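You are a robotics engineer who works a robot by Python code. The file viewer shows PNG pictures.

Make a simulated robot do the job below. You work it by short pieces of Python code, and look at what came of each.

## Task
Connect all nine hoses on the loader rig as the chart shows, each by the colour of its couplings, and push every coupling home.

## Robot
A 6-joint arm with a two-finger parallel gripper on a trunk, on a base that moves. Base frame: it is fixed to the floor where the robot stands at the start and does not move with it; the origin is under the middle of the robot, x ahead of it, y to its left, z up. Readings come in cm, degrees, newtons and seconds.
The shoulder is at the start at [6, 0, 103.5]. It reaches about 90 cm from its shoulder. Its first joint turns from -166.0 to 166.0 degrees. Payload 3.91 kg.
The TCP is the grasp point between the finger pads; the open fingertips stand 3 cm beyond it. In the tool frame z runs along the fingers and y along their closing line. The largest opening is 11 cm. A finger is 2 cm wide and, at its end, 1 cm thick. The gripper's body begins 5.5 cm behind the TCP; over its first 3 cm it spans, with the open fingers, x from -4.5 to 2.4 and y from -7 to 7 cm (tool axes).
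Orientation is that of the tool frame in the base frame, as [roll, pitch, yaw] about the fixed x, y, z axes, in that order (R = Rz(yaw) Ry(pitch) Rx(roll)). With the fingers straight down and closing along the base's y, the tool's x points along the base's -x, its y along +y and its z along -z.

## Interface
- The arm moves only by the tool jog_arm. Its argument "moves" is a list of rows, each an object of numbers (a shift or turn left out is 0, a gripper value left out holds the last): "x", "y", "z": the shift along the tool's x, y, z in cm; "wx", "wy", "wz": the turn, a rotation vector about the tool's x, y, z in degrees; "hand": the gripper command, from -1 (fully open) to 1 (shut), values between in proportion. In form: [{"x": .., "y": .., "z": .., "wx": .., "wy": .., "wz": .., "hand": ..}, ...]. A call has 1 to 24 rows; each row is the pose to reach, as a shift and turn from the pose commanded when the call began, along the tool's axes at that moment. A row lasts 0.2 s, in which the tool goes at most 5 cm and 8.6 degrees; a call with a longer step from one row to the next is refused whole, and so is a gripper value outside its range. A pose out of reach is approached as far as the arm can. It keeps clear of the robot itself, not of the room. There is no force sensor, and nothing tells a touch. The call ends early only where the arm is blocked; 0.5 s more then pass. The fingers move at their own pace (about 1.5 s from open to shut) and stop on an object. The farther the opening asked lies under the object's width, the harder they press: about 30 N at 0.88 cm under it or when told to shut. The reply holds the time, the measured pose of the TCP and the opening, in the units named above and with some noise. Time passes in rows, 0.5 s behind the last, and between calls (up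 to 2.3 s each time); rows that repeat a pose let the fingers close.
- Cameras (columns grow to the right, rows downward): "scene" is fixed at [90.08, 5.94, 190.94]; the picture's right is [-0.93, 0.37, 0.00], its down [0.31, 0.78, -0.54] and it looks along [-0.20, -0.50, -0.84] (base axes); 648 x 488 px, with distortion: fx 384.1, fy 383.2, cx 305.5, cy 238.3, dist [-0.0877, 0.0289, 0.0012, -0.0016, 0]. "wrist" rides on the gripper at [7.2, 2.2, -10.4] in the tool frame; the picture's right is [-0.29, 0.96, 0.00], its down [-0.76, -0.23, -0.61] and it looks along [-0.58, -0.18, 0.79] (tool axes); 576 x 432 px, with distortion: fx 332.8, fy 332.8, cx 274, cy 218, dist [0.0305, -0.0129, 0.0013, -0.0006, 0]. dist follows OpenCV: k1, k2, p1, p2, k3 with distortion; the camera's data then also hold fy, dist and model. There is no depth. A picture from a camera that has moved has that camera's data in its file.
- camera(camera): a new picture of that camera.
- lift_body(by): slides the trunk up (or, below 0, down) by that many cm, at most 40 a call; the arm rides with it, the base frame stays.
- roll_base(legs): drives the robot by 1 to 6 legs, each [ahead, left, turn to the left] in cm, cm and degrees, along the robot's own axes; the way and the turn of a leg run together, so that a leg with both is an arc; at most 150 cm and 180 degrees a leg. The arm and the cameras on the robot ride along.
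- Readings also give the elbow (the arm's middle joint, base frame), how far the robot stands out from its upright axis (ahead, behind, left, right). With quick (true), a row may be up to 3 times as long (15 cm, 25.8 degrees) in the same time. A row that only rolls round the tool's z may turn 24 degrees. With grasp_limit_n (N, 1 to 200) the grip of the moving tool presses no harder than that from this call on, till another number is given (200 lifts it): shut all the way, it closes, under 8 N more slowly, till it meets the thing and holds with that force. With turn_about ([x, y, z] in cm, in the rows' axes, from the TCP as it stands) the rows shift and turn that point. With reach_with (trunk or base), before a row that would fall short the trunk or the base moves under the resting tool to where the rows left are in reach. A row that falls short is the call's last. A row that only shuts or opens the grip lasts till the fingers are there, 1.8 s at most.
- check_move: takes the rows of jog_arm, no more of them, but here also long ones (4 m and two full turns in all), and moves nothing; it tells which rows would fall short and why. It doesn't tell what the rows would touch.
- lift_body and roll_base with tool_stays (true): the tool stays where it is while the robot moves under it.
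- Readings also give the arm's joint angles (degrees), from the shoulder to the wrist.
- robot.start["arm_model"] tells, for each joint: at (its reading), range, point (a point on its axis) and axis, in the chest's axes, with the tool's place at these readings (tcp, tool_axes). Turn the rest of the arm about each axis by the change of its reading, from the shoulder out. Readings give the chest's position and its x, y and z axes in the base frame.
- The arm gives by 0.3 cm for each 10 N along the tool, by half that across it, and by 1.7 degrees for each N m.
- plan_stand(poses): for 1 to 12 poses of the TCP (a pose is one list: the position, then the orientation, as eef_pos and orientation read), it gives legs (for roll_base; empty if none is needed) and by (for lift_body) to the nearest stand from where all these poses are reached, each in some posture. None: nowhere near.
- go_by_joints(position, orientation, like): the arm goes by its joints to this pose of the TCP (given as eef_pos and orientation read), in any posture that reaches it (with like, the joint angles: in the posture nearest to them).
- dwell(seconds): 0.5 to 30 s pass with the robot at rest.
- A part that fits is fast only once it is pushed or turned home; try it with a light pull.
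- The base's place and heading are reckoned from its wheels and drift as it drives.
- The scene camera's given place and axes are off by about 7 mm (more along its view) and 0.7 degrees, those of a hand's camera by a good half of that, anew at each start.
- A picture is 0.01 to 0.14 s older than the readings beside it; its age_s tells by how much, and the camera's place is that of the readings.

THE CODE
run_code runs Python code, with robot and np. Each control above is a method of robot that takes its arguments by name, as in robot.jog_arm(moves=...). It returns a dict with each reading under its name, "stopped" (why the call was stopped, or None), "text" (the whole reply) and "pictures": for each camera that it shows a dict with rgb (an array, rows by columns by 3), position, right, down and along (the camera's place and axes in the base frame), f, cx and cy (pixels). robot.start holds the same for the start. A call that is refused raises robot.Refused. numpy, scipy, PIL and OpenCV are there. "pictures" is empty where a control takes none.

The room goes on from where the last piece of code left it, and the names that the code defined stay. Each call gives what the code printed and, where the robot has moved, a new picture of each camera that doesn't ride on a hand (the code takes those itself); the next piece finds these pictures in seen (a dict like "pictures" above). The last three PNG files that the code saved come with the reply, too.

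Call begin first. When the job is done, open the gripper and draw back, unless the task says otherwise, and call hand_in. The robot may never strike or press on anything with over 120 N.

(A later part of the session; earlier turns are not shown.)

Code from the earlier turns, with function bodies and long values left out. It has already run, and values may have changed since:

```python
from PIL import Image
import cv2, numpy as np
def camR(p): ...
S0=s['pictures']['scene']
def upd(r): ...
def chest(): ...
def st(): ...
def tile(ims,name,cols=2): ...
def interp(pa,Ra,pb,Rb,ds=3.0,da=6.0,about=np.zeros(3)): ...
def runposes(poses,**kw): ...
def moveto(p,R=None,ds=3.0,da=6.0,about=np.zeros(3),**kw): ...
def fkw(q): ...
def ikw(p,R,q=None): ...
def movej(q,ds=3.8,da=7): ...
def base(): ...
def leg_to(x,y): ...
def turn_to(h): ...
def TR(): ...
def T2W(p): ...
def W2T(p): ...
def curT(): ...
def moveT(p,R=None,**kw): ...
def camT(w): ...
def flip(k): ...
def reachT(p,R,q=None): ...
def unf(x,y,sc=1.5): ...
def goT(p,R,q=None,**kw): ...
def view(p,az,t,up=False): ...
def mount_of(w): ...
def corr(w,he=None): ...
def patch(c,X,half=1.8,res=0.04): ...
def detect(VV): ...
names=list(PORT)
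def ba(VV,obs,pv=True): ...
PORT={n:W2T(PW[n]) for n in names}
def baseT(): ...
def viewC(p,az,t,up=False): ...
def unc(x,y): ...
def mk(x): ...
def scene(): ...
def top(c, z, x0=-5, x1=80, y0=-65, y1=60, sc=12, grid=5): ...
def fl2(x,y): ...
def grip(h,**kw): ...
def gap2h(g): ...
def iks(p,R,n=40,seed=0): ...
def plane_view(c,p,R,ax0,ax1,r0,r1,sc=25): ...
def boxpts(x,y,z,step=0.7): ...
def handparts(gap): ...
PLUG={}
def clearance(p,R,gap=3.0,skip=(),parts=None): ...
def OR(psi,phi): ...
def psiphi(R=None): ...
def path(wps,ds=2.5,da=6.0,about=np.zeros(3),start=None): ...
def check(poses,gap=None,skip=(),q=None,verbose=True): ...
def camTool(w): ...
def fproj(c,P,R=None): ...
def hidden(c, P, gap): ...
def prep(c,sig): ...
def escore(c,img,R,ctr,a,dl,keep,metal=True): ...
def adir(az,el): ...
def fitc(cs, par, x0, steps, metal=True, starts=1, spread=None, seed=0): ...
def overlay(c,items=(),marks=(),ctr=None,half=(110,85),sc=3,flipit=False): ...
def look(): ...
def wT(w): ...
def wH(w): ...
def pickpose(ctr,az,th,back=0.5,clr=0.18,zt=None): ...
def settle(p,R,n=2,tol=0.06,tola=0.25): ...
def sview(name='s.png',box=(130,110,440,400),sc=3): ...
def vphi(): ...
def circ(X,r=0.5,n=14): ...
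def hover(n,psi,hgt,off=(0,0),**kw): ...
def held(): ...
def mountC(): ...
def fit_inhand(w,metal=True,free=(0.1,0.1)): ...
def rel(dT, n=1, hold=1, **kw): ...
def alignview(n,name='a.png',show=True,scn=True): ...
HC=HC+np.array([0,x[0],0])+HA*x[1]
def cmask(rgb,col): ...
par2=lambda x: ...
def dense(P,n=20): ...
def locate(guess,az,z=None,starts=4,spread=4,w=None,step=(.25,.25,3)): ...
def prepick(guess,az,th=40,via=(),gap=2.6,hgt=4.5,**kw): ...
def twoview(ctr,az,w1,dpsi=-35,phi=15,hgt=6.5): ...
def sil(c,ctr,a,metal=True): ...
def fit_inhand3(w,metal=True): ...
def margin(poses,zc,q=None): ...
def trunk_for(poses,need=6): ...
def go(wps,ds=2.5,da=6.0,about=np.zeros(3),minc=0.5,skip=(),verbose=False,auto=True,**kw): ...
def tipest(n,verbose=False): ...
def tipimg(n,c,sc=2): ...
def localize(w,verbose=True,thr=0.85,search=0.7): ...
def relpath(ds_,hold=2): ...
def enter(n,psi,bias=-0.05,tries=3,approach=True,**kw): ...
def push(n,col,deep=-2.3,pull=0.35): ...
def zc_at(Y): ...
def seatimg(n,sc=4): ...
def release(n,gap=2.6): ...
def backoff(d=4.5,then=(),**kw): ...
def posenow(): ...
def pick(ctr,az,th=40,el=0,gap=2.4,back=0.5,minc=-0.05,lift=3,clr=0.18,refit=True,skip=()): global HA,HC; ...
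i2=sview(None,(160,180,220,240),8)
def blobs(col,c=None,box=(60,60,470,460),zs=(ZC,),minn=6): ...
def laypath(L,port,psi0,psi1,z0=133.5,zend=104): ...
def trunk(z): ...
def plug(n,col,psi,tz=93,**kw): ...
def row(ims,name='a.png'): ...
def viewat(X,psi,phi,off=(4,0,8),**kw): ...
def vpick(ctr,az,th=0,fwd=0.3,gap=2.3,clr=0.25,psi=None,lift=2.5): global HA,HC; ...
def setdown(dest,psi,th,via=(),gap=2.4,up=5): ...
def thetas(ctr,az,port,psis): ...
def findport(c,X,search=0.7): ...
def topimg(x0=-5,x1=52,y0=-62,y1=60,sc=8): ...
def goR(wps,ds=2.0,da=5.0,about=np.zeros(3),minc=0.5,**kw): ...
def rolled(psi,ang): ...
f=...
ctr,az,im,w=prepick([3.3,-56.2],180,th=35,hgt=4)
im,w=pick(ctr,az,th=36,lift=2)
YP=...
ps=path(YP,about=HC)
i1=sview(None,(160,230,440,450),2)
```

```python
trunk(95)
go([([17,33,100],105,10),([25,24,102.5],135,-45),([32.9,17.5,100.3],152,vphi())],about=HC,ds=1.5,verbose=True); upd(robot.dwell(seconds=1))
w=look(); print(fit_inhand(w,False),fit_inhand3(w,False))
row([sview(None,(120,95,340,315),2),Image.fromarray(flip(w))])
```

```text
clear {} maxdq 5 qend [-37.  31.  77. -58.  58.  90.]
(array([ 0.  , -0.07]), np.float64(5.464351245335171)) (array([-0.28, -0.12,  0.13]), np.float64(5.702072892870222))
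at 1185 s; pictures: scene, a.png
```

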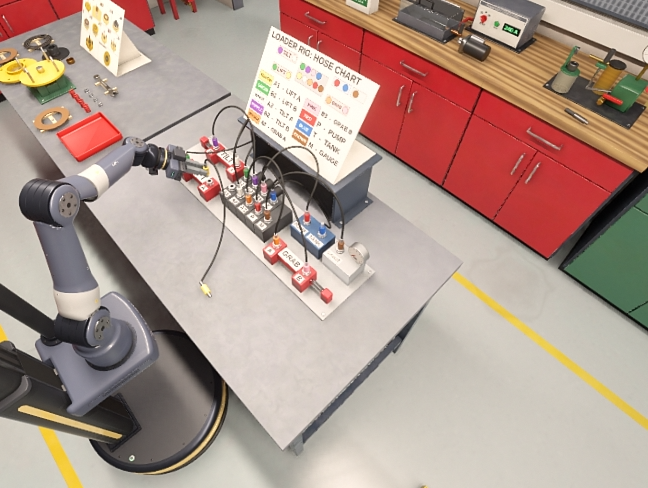

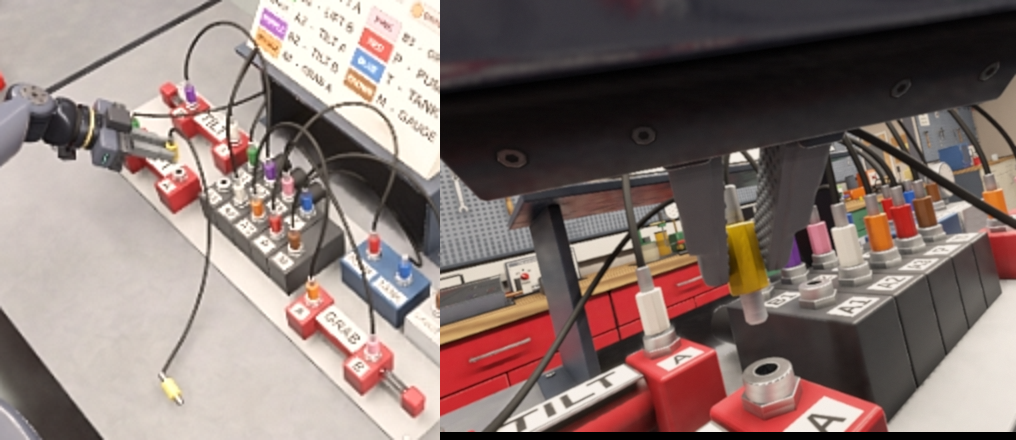

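```python
ok,ims=plug('LA','yellow',152,tz=None)
row(ims)
if ok:
    backoff(5,then=[([16,28,107],155,-30),([10,30,108],160,-10)])
    row([sview(None,(150,120,330,320),3),topimg(-3,37,-25,20,12)],'b.png')
g=blobs('yellow',box=(160,230,300,350))
```

```text
clear {} maxdq 2 qend [-37.  32.  78. -59.  57.  92.]
loc ['LA'] [-0.01  0.13 -0.06] hover [-0.04  0.12  0.92] [-0.16 -0.05  0.89]
loc ['LA'] [-0.08  0.01 -0.06] low [-0.15  0.11  0.5 ] [-0.13  0.03  0.47]
loc [] [0. 0. 0.] try 0 [-0.    0.   -0.06] [-0.07 -0.09 -0.09]
loc [] [0. 0. 0.] try 1 [-0.15 -0.11 -0.12] [-0.18 -0.1  -0.16]
loc [] [0. 0. 0.] try 2 [-0.13  0.07 -0.13] [-0.15  0.12 -0.16]
loc [] [0. 0. 0.] try 3 [ 0.06 -0.16 -0.33] [ 0.11 -0.16 -0.35]
pushed [ 0.24 -0.19 -1.35] [ 0.11 -0.19 -1.58] gap 1.56 slip [-0.05 -0.07]
pulled [ 0.19 -0.17 -1.63] [ 0.12 -0.07 -1.37]
LA OK
clear {} maxdq 6 qend [-50.  20.  69.  -9.  87.  68.]
yellow 44 205.0 289.8 [  8.63 -12.1   89.05]
at 1212 s; pictures: scene, a.png, b.png
```

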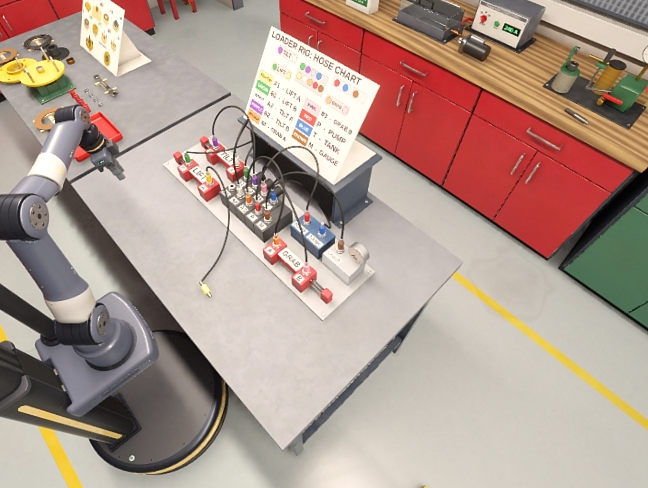

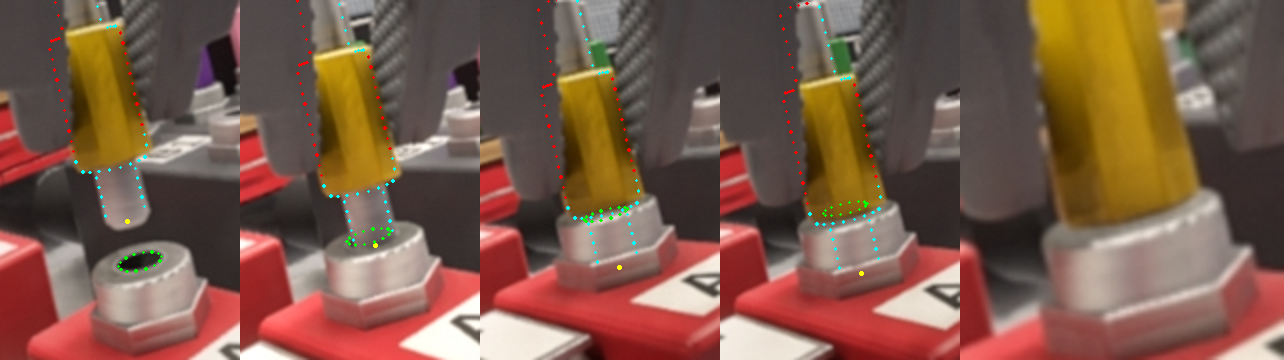

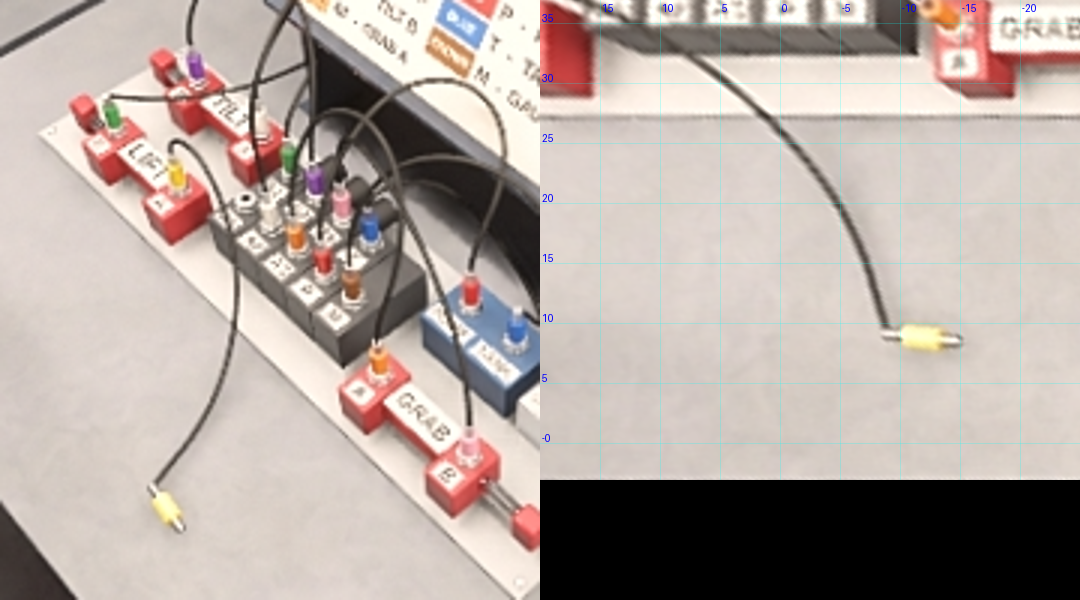

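```python
ctr,az,im0,w=prepick(g[0],266,via=[([5,10,110],200,0)])
im,w=pick(ctr,az)
go([([9.5,-10,93],225,30),([13,-6,93.5],220,0)],about=HC,ds=1.5,verbose=True); trunk(85)
go([([18,0,93.5],218,-35),([22,3.5,93.5],215,vphi()),([26.5,6.5,93.5],210,vphi())],about=HC,ds=1.5,verbose=True,auto=False); upd(robot.dwell(seconds=1))
w=look()
row([im,sview(None,(150,100,330,300),3),Image.fromarray(flip(w))])
```

```text
clear {} maxdq 8 qend [ -8.  13. 108. -41.  73. -62.]
located [  8.94 -12.2   88.93] 263.1 score 5.74
located [  8.81 -12.19  88.93] 264.0 score 5.86
 clear at pick {'fing': (0.06, 'table')}
 at pick [-0.02  0.    0.02] [-0.04 -0.03 -0.  ]
 gap 1.6 inhand [-0.03 -0.06] 4.96 HC [-0.18  0.    2.88] vphi -50.3 fit3 [ 0.01  0.01 -3.43]
clear {} maxdq 4 qend [  6.  13.  97.   0.  70. -48.]
clear {} maxdq 6 qend [  1.   8.  99.  45.  35. -61.]
at 1236 s; pictures: scene, a.png
```

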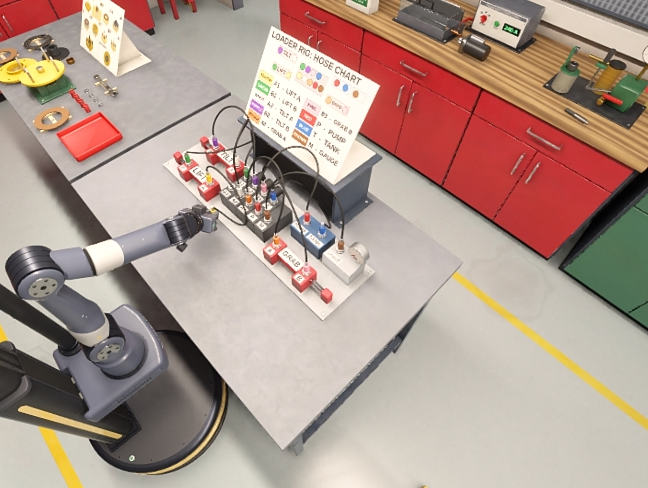

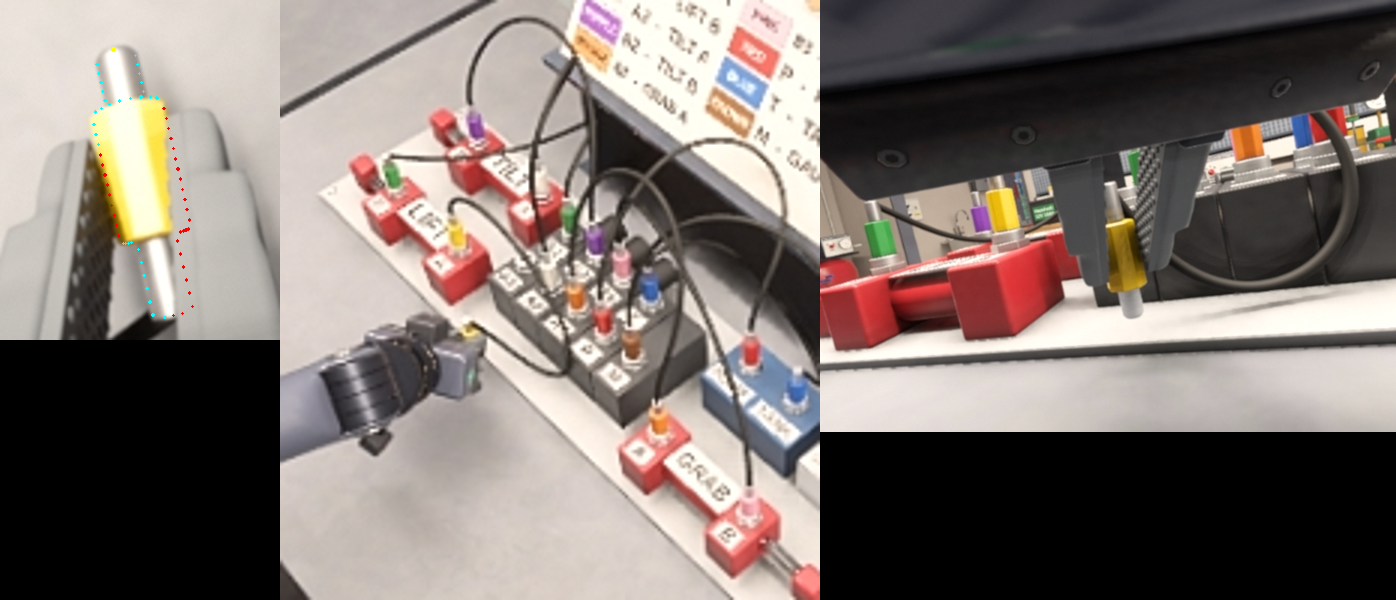

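```python
go([([17,0,97],210,vphi()),([12,6,103],200,vphi())],about=HC,ds=1.5,verbose=True,auto=False)
trunk(96)
top0=PORT['LA']+[0,0,4.8]
def hpos(d,az,el): return top0+d*adir(az,el)-[0,0,3.3]
go([(hpos(32,175,20),190,vphi()),(hpos(35,140,22),190,vphi()),(hpos(38,108,20),190,vphi())],about=HC,ds=1.5,verbose=True); upd(robot.dwell(seconds=0.5))
i1=sview(None,(90,90,270,240),3)
go([(hpos(42.8,105,18),190,vphi())],about=HC,ds=0.7,verbose=True); upd(robot.dwell(seconds=1.5)); print(np.linalg.norm(held()[0]+[0,0,3.3]-top0))
i2=sview(None,(90,90,270,240),3); w=look(); print(fit_inhand(w,False))
row([i1,i2,Image.fromarray(flip(w))])
```

```text
clear {} maxdq 8 qend [ -5. -22. 106.  18.  47. -23.]
MOVE PROBLEM None 4.208550129277229 4.265096172135929
time_s: 1239.3
eef_pos: [111.08, -61.32, 102.36]
orientation: [-179.5, 50.0, 49.5]
finger_gap: 1.6
joint angles: [5.6, -16.4, 0.0, 107.3, 32.3, 48.5, -44.7]
elbow: [153.55, -39.65, 118.65]
out of reach, approached as far as the arm can: row 14 (row 14: the arm would meet the robot's body; short by 1.2 cm and 1.0 degrees)
joints allow a turn about the tool's z of: [210.0, -120.0]
trunk travel left (down, up): [-28.9, 30.1]
robot x, y, heading: [146.38, -40.98, -157.0]
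stands out: [43.8, 29.6, 29.6, 29.6]
chest position: [146.45, -41.12, 84.98]
chest axes: [[-0.9204, -0.3911, 0.0001], [0.3911, -0.9203, -0.0005], [0.0003, -0.0004, 1.0]]
Traceback (most recent call last):
  File "code123", line 2, in <module>
    go([([17,0,97],210,vphi()),([12,6,103],200,vphi())],about=HC,ds=1.5,verbose=True,auto=False)
    ~~^^^^^^^^^^^^^^^^^^^^^^^^^^^^^^^^^^^^^^^^^^^^^^^^^^^^^^^^^^^^^^^^^^^^^^^^^^^^^^^^^^^^^^^^^^
  File "code51", line 25, in go
    return runposes([(T2W(p),TR()@R) for p,R in poses],**kw)
  File "code6", line 25, in runposes
    print('MOVE PROBLEM',r['stopped'],e,ea); print(r['text']); raise RuntimeError('move')
                                                               ^^^^^^^^^^^^^^^^^^^^^^^^^^
RuntimeError: move
at 1239 s; pictures: scene
```

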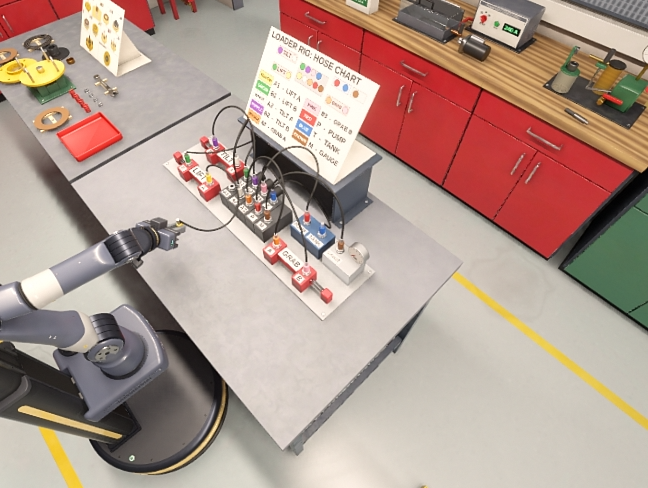

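```python
go([([13,8,103],200,-12)],about=HC,ds=1.5,verbose=True,auto=False)
trunk(100)
top0=PORT['LA']+[0,0,4.8]
def hpos(d,az,el): return top0+d*adir(az,el)-[0,0,3.3]
go([(hpos(28,175,22),190,-15),(hpos(33,140,22),190,-30),(hpos(38,108,20),190,vphi())],about=HC,ds=1.5,verbose=True); upd(robot.dwell(seconds=0.5))
i1=sview(None,(90,90,270,240),3)
go([(hpos(42.8,105,18),190,vphi())],about=HC,ds=0.7,verbose=True); upd(robot.dwell(seconds=1.5)); print(np.linalg.norm(held()[0]+[0,0,3.3]-top0))
i2=sview(None,(90,90,270,240),3); w=look(); print(fit_inhand(w,False))
row([i1,i2,Image.fromarray(flip(w))])
```

```text
clear {} maxdq 10 qend [-15.   2.  75.   1.  91.  -6.]
clear {} maxdq 4 qend [-63.  43.  49. -44.  60.  65.]
clear {} maxdq 3 qend [-65.  53.  30. -42.  67.  60.]
42.7721259466911
(array([-0.04,  0.06]), np.float64(5.83932949701945))
at 1257 s; pictures: scene, a.png
```

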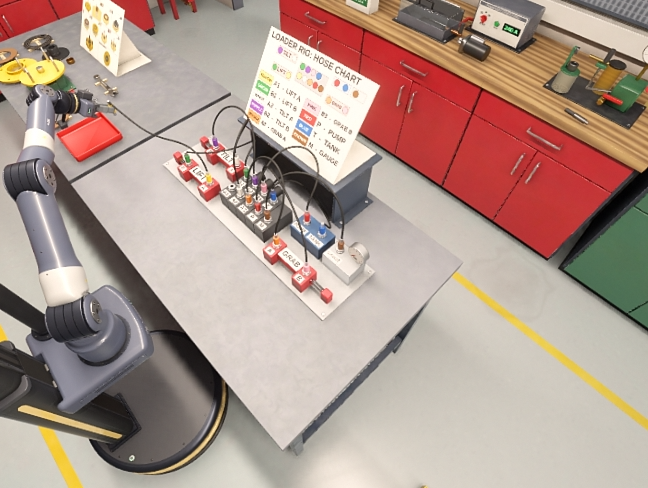

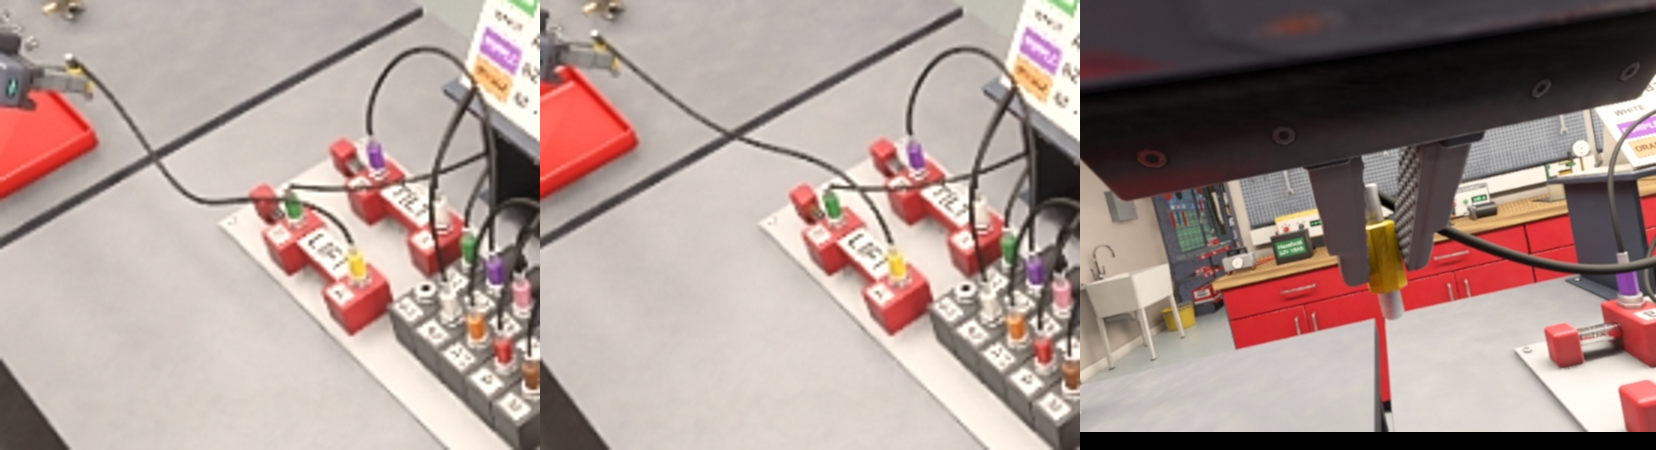

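```python
go([([14,48,102],175,-40),([11,41,94],160,-40),([17,30,93.5],155,vphi()),([24,22,93.5],155,vphi())],about=HC,ds=1.5,verbose=True); upd(robot.dwell(seconds=1))
w=look()
row([sview(None,(120,90,300,260),3),Image.fromarray(flip(w))])
```

```text
clear {} maxdq 3 qend [-47.  35.  93. -65.  53. 113.]
at 1266 s; pictures: scene, a.png
```

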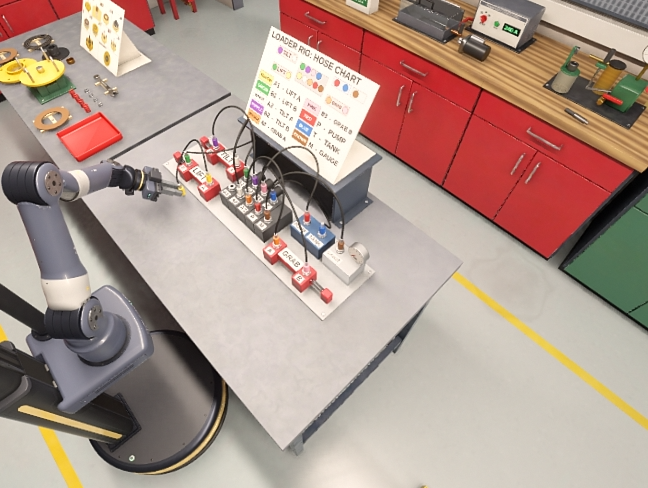

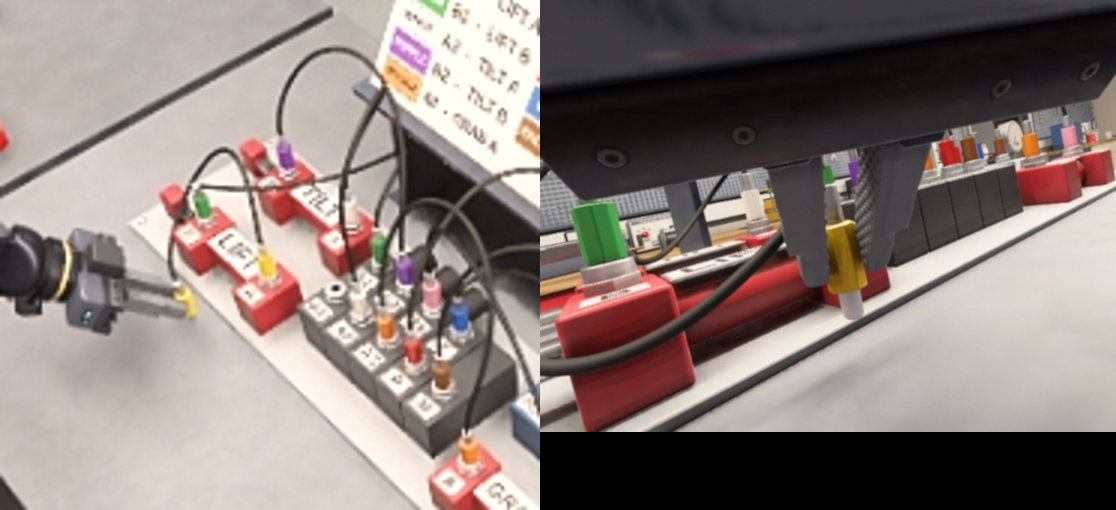

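```python
go([([24,17,98],170,vphi()),([26,9,101.3],188,vphi()),([32,8.5,101.3],190,vphi())],about=HC,ds=1.2,verbose=True); upd(robot.dwell(seconds=1))
w=look(); print(fit_inhand(w,False),fit_inhand3(w,False))
row([sview(None,(140,90,320,260),3),Image.fromarray(flip(w))])
```

```text
trunk 99.9 0.9 -> 90.0 15.2
clear {} maxdq 10 qend [-12.  13.  90.   1.  27.  -1.]
(array([-0.04,  0.08]), np.float64(6.072759469350179)) (array([-0.15,  0.04, -1.47]), np.float64(6.104453754425049))
at 1274 s; pictures: scene, a.png
```

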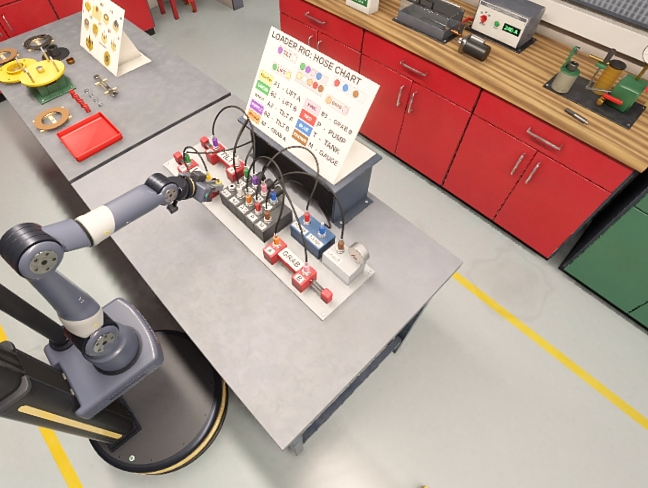

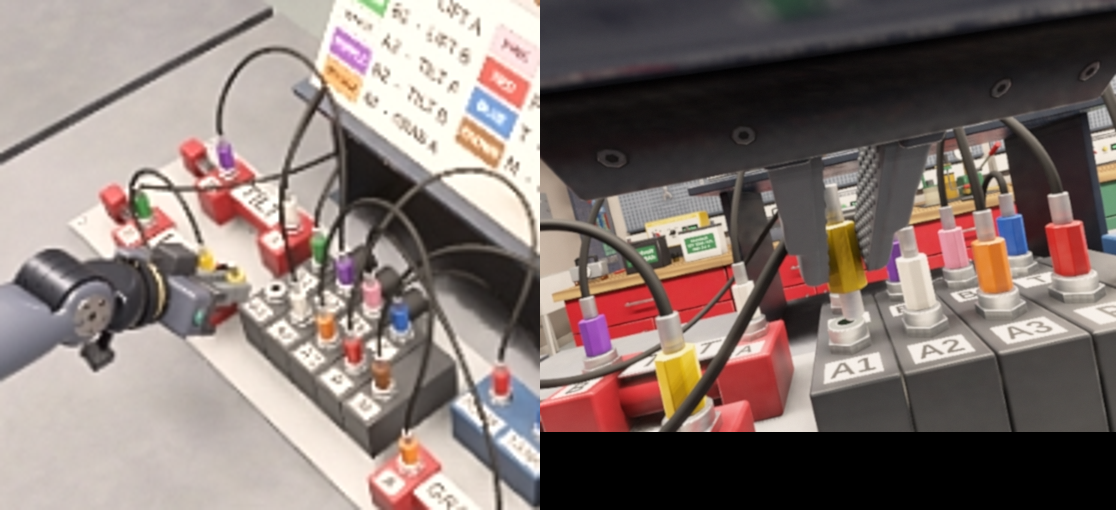

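```python
go([([36.5,9.2,100.8],183,vphi())],about=HC,ds=1.0,verbose=True,auto=False); upd(robot.dwell(seconds=0.5))
w0=look()
ok,ims=plug('A1','yellow',183,tz=None)
row(ims); row([Image.fromarray(flip(w0)),Image.fromarray(flip(look())),sview(None,(140,90,320,234),3)],'b.png')
```

```text
clear {'fing': (1.88, 'cA2')} maxdq 4 qend [-15.  20.  82. -15.  29.  20.]
clear {'fing': (1.92, 'cA2')} maxdq 1 qend [-15.  20.  82. -16.  28.  20.]
loc ['A1'] [-0.08  0.04 -0.06] hover [0.07 0.07 0.87] [ 0.09 -0.04  0.9 ]
loc ['A1'] [0.02 0.07 0.01] low [ 0.07 -0.05  0.36] [-0.05 -0.09  0.32]
loc [] [0. 0. 0.] try 0 [-0.21 -0.06 -0.27] [-0.08 -0.08 -0.28]
pushed [-0.07 -0.04 -1.32] [-0.11 -0.07 -1.23] gap 1.6 slip [-0.03  0.09]
pulled [-0.09 -0.16 -1.38] [-0.07 -0.1  -1.34]
A1 OK
at 1286 s; pictures: scene, a.png, b.png
```

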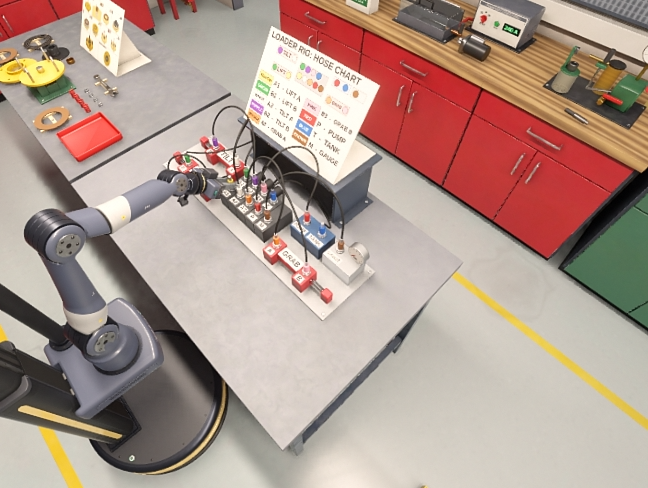

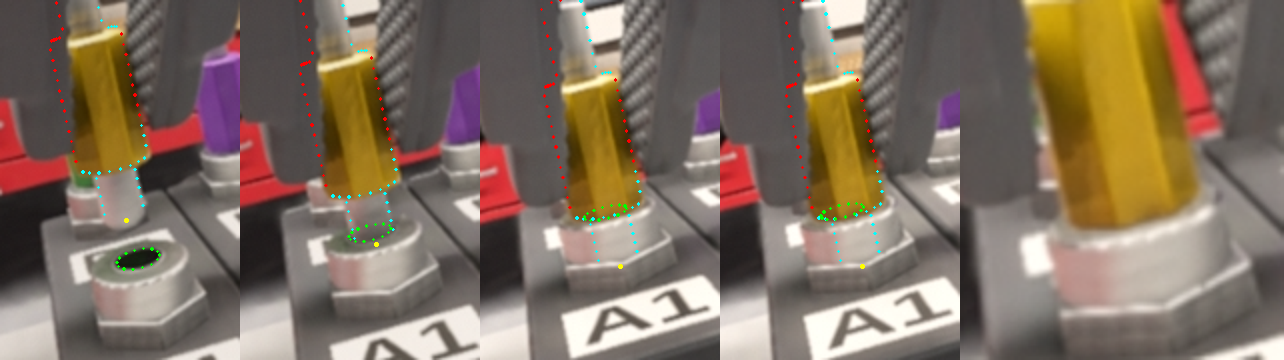

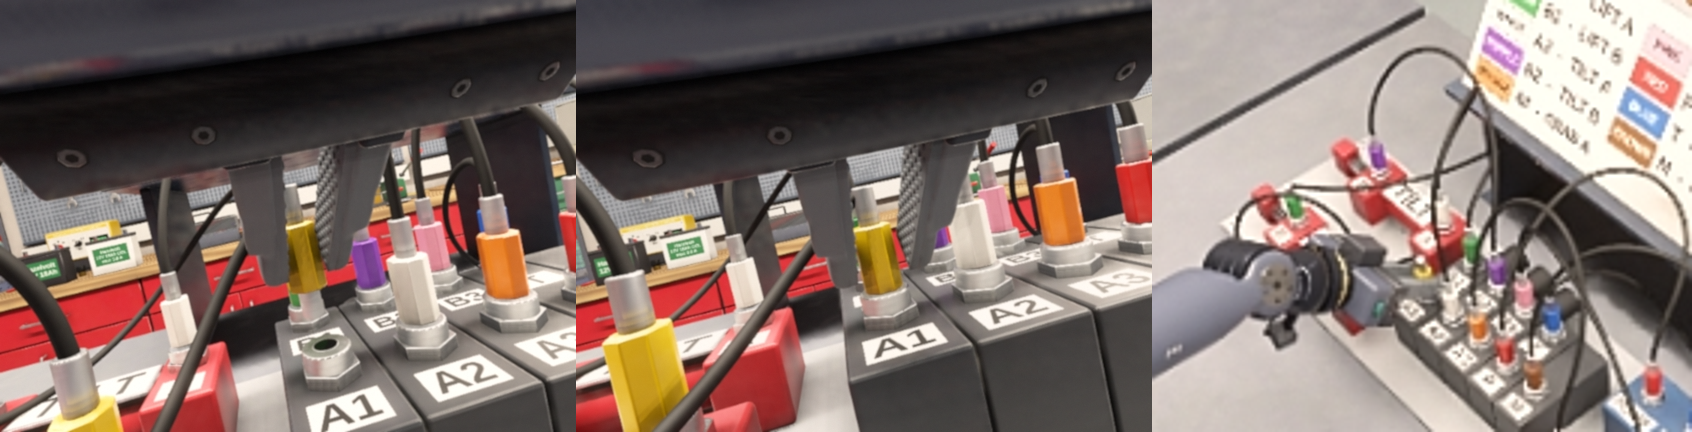

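```python
backoff(5,then=[([24,4,104],183,-48)])
F=[]
for p,ps,ph in [([25,1,100.5],180,-48),([25,-14,100.5],185,-48),([25,-27,100.5],195,-48),([20,-10,106],190,-35),([19,14,108],185,-30),([22,30,112],180,-25)]:
    go([(p,ps,ph)],verbose=True); upd(robot.dwell(seconds=0.5)); F.append(look())
tile([Image.fromarray(flip(k)).crop((0,120,576,432)).resize((922,499),Image.LANCZOS) for k in F],'a.png',2)
```

```text
clear {} maxdq 3 qend [-9.  3. 97. -6. 32.  8.]
clear {} maxdq 3 qend [ -5.   6. 100.  -6.  25.   8.]
clear {} maxdq 13 qend [ 22.  11.  95.  38.  36. -53.]
clear {} maxdq 6 qend [ 40.  25.  78.  48.  57. -77.]
clear {} maxdq 6 qend [ 18.   4.  88.  19.  58. -35.]
clear {} maxdq 6 qend [-26.   6.  81. -10.  65.  21.]
clear {} maxdq 7 qend [-43.  28.  46. -16.  87.  39.]
at 1305 s; pictures: scene, a.png
```

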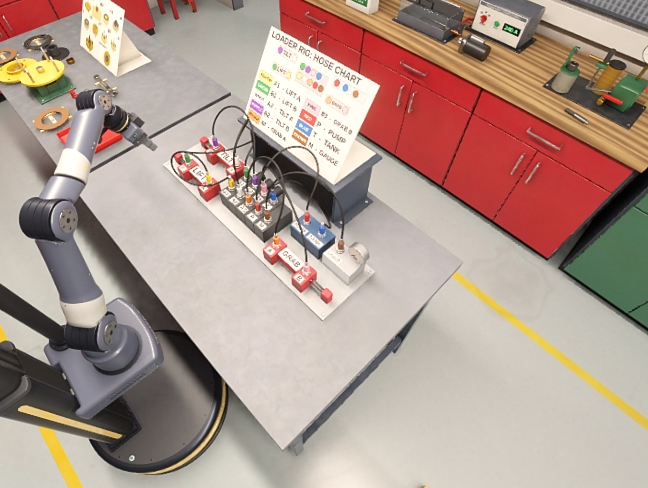

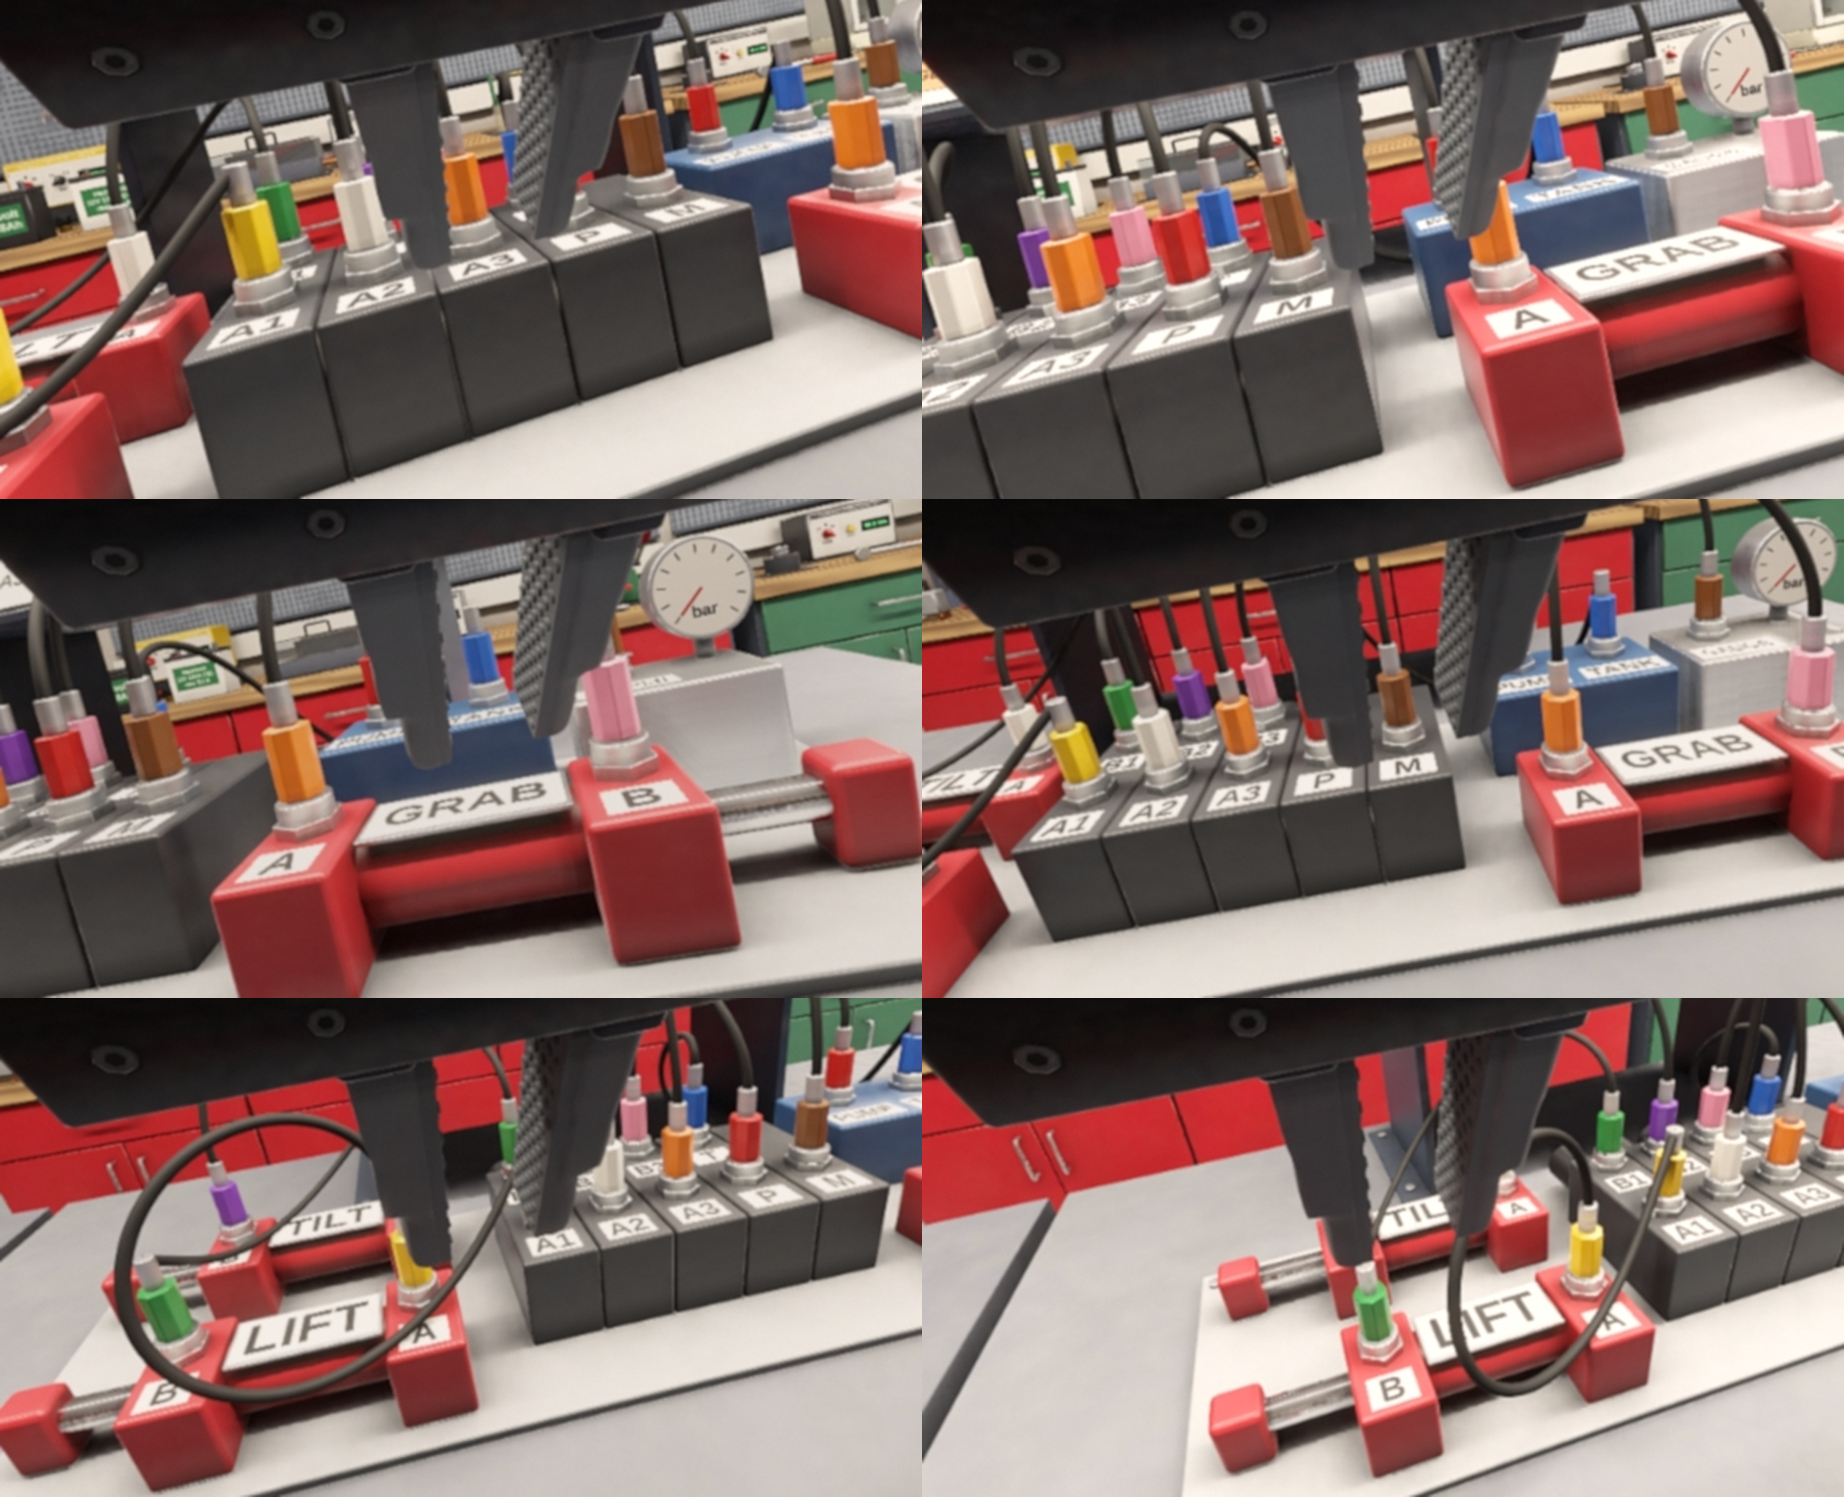

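```python
down=np.array([0,0,-1.])
for n in names:
    vals=[]
    for k in F:
        c=wT(k); ct=PORT[n]+[0,0,1.53]; Xc=(ct-c['position'])@camR(c)
        if Xc[2]<5 or np.hypot(*Xc[:2])/Xc[2]>1: continue
        uv=fproj(c,ct[None])[0]
        if not(25<uv[0]<550 and 25<uv[1]<400): continue
        if hidden(c,sil(c,ct,down,False)[0],k['gap']).any(): continue
        r=camR(c)[:,0]*[1,1,0]; r/=np.linalg.norm(r)
        x,sc=fitc([c],lambda x:(ct+r*x[0]+[0,0,x[1]],down),[0,0],[.08,.08],metal=False); vals.append(x[1])
    print(n,PLUG[n],'above seat:',np.round(vals,2))
go([([12,20,116],180,-10),([5,0,120],180,0)]); grip(-1); upd(robot.dwell(seconds=3)); st()
c=scene(); row([Image.fromarray(S0['rgb']).crop((0,0,480,360)).resize((840,630)),Image.fromarray(c['rgb']).crop((0,0,480,360)).resize((840,630))])
```

```text
A1 yellow above seat: [ 0.16 -0.08  0.08]
A3 orange above seat: [-0.02 -0.07  0.04  0.06]
P red above seat: [-0.03  0.1   0.05]
M brown above seat: [ 0.07 -0.04  0.04]
B2 purple above seat: [ 0.02 -0.06  0.12]
PUMP red above seat: [0.23 0.06]
GA orange above seat: [ 0.23  0.16 -0.04]
GB pink above seat: [0.12]
TA white above seat: [0.28 0.06]
LA yellow above seat: [0.1]
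A2 white above seat: [-0.02  0.09]
B3 pink above seat: [ 0.02  0.14 -0.01  0.18]
T blue above seat: [-0.02 -1.23  0.11  0.11]
B1 green above seat: [ 0.18 -0.02  0.14]
LB green above seat: [0.04 0.01]
TANK blue above seat: [0.23 0.17 0.03]
GAUGE brown above seat: [0.13 0.01]
TB purple above seat: [0.04]
trunk 90.4 -4.1 -> 102.0 15.7
t 1315.2 pos [116.09, -56.01, 119.98] rpy [179.8, 0.0, 24.9] gap 11.0 q [ -3.2  -4.5  84.1   0.2 100.3   1.3] stop None
at 1315 s; pictures: scene, a.png
```

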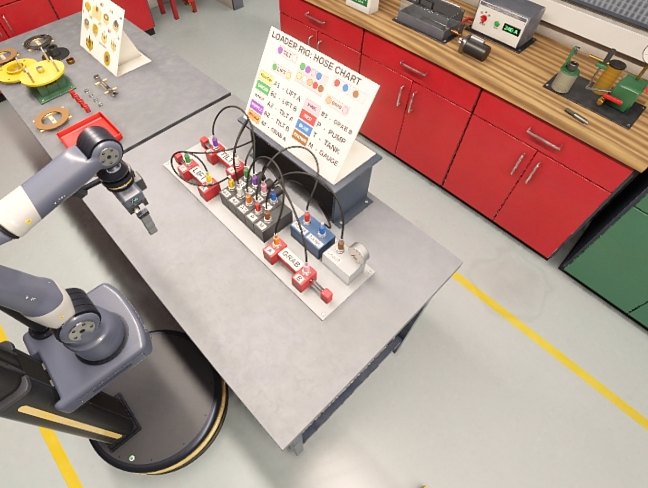

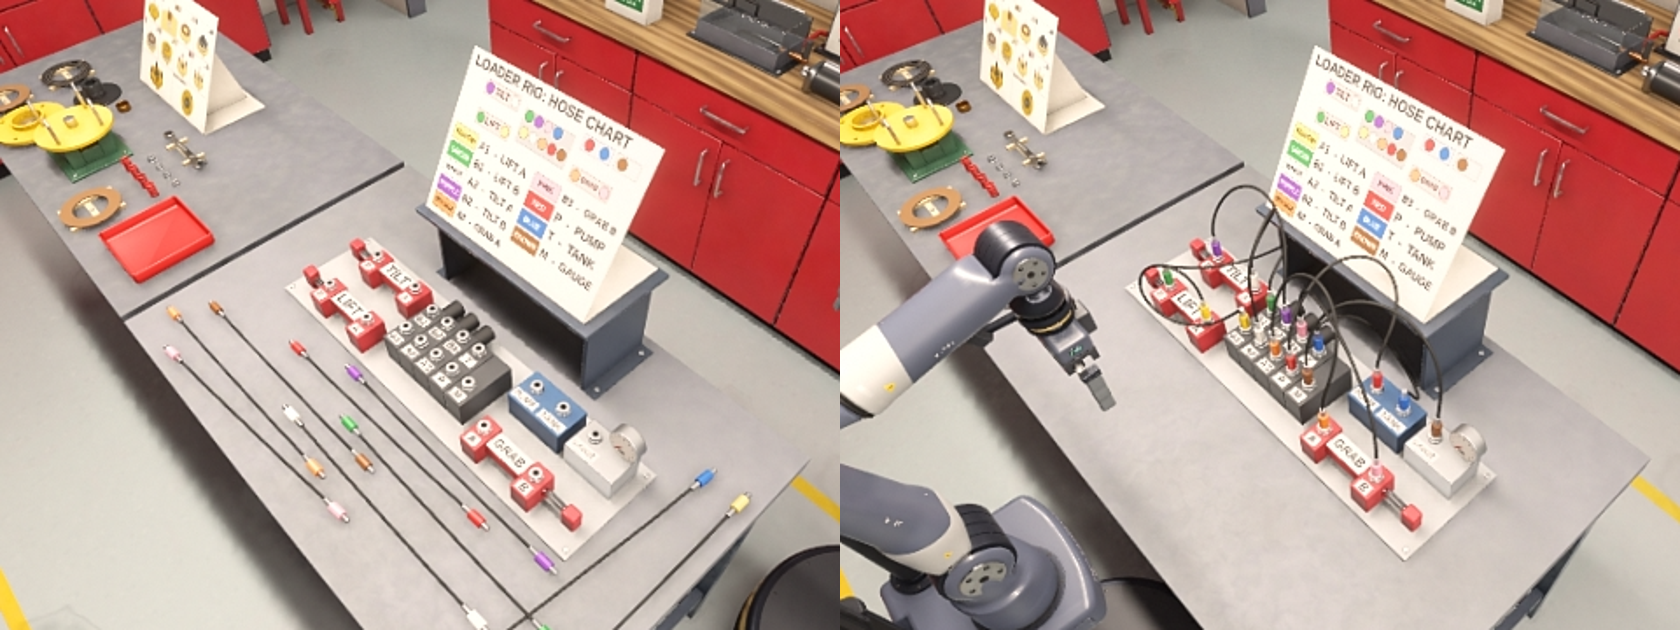

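Request:
hand_in()

```text
Handed in.
```

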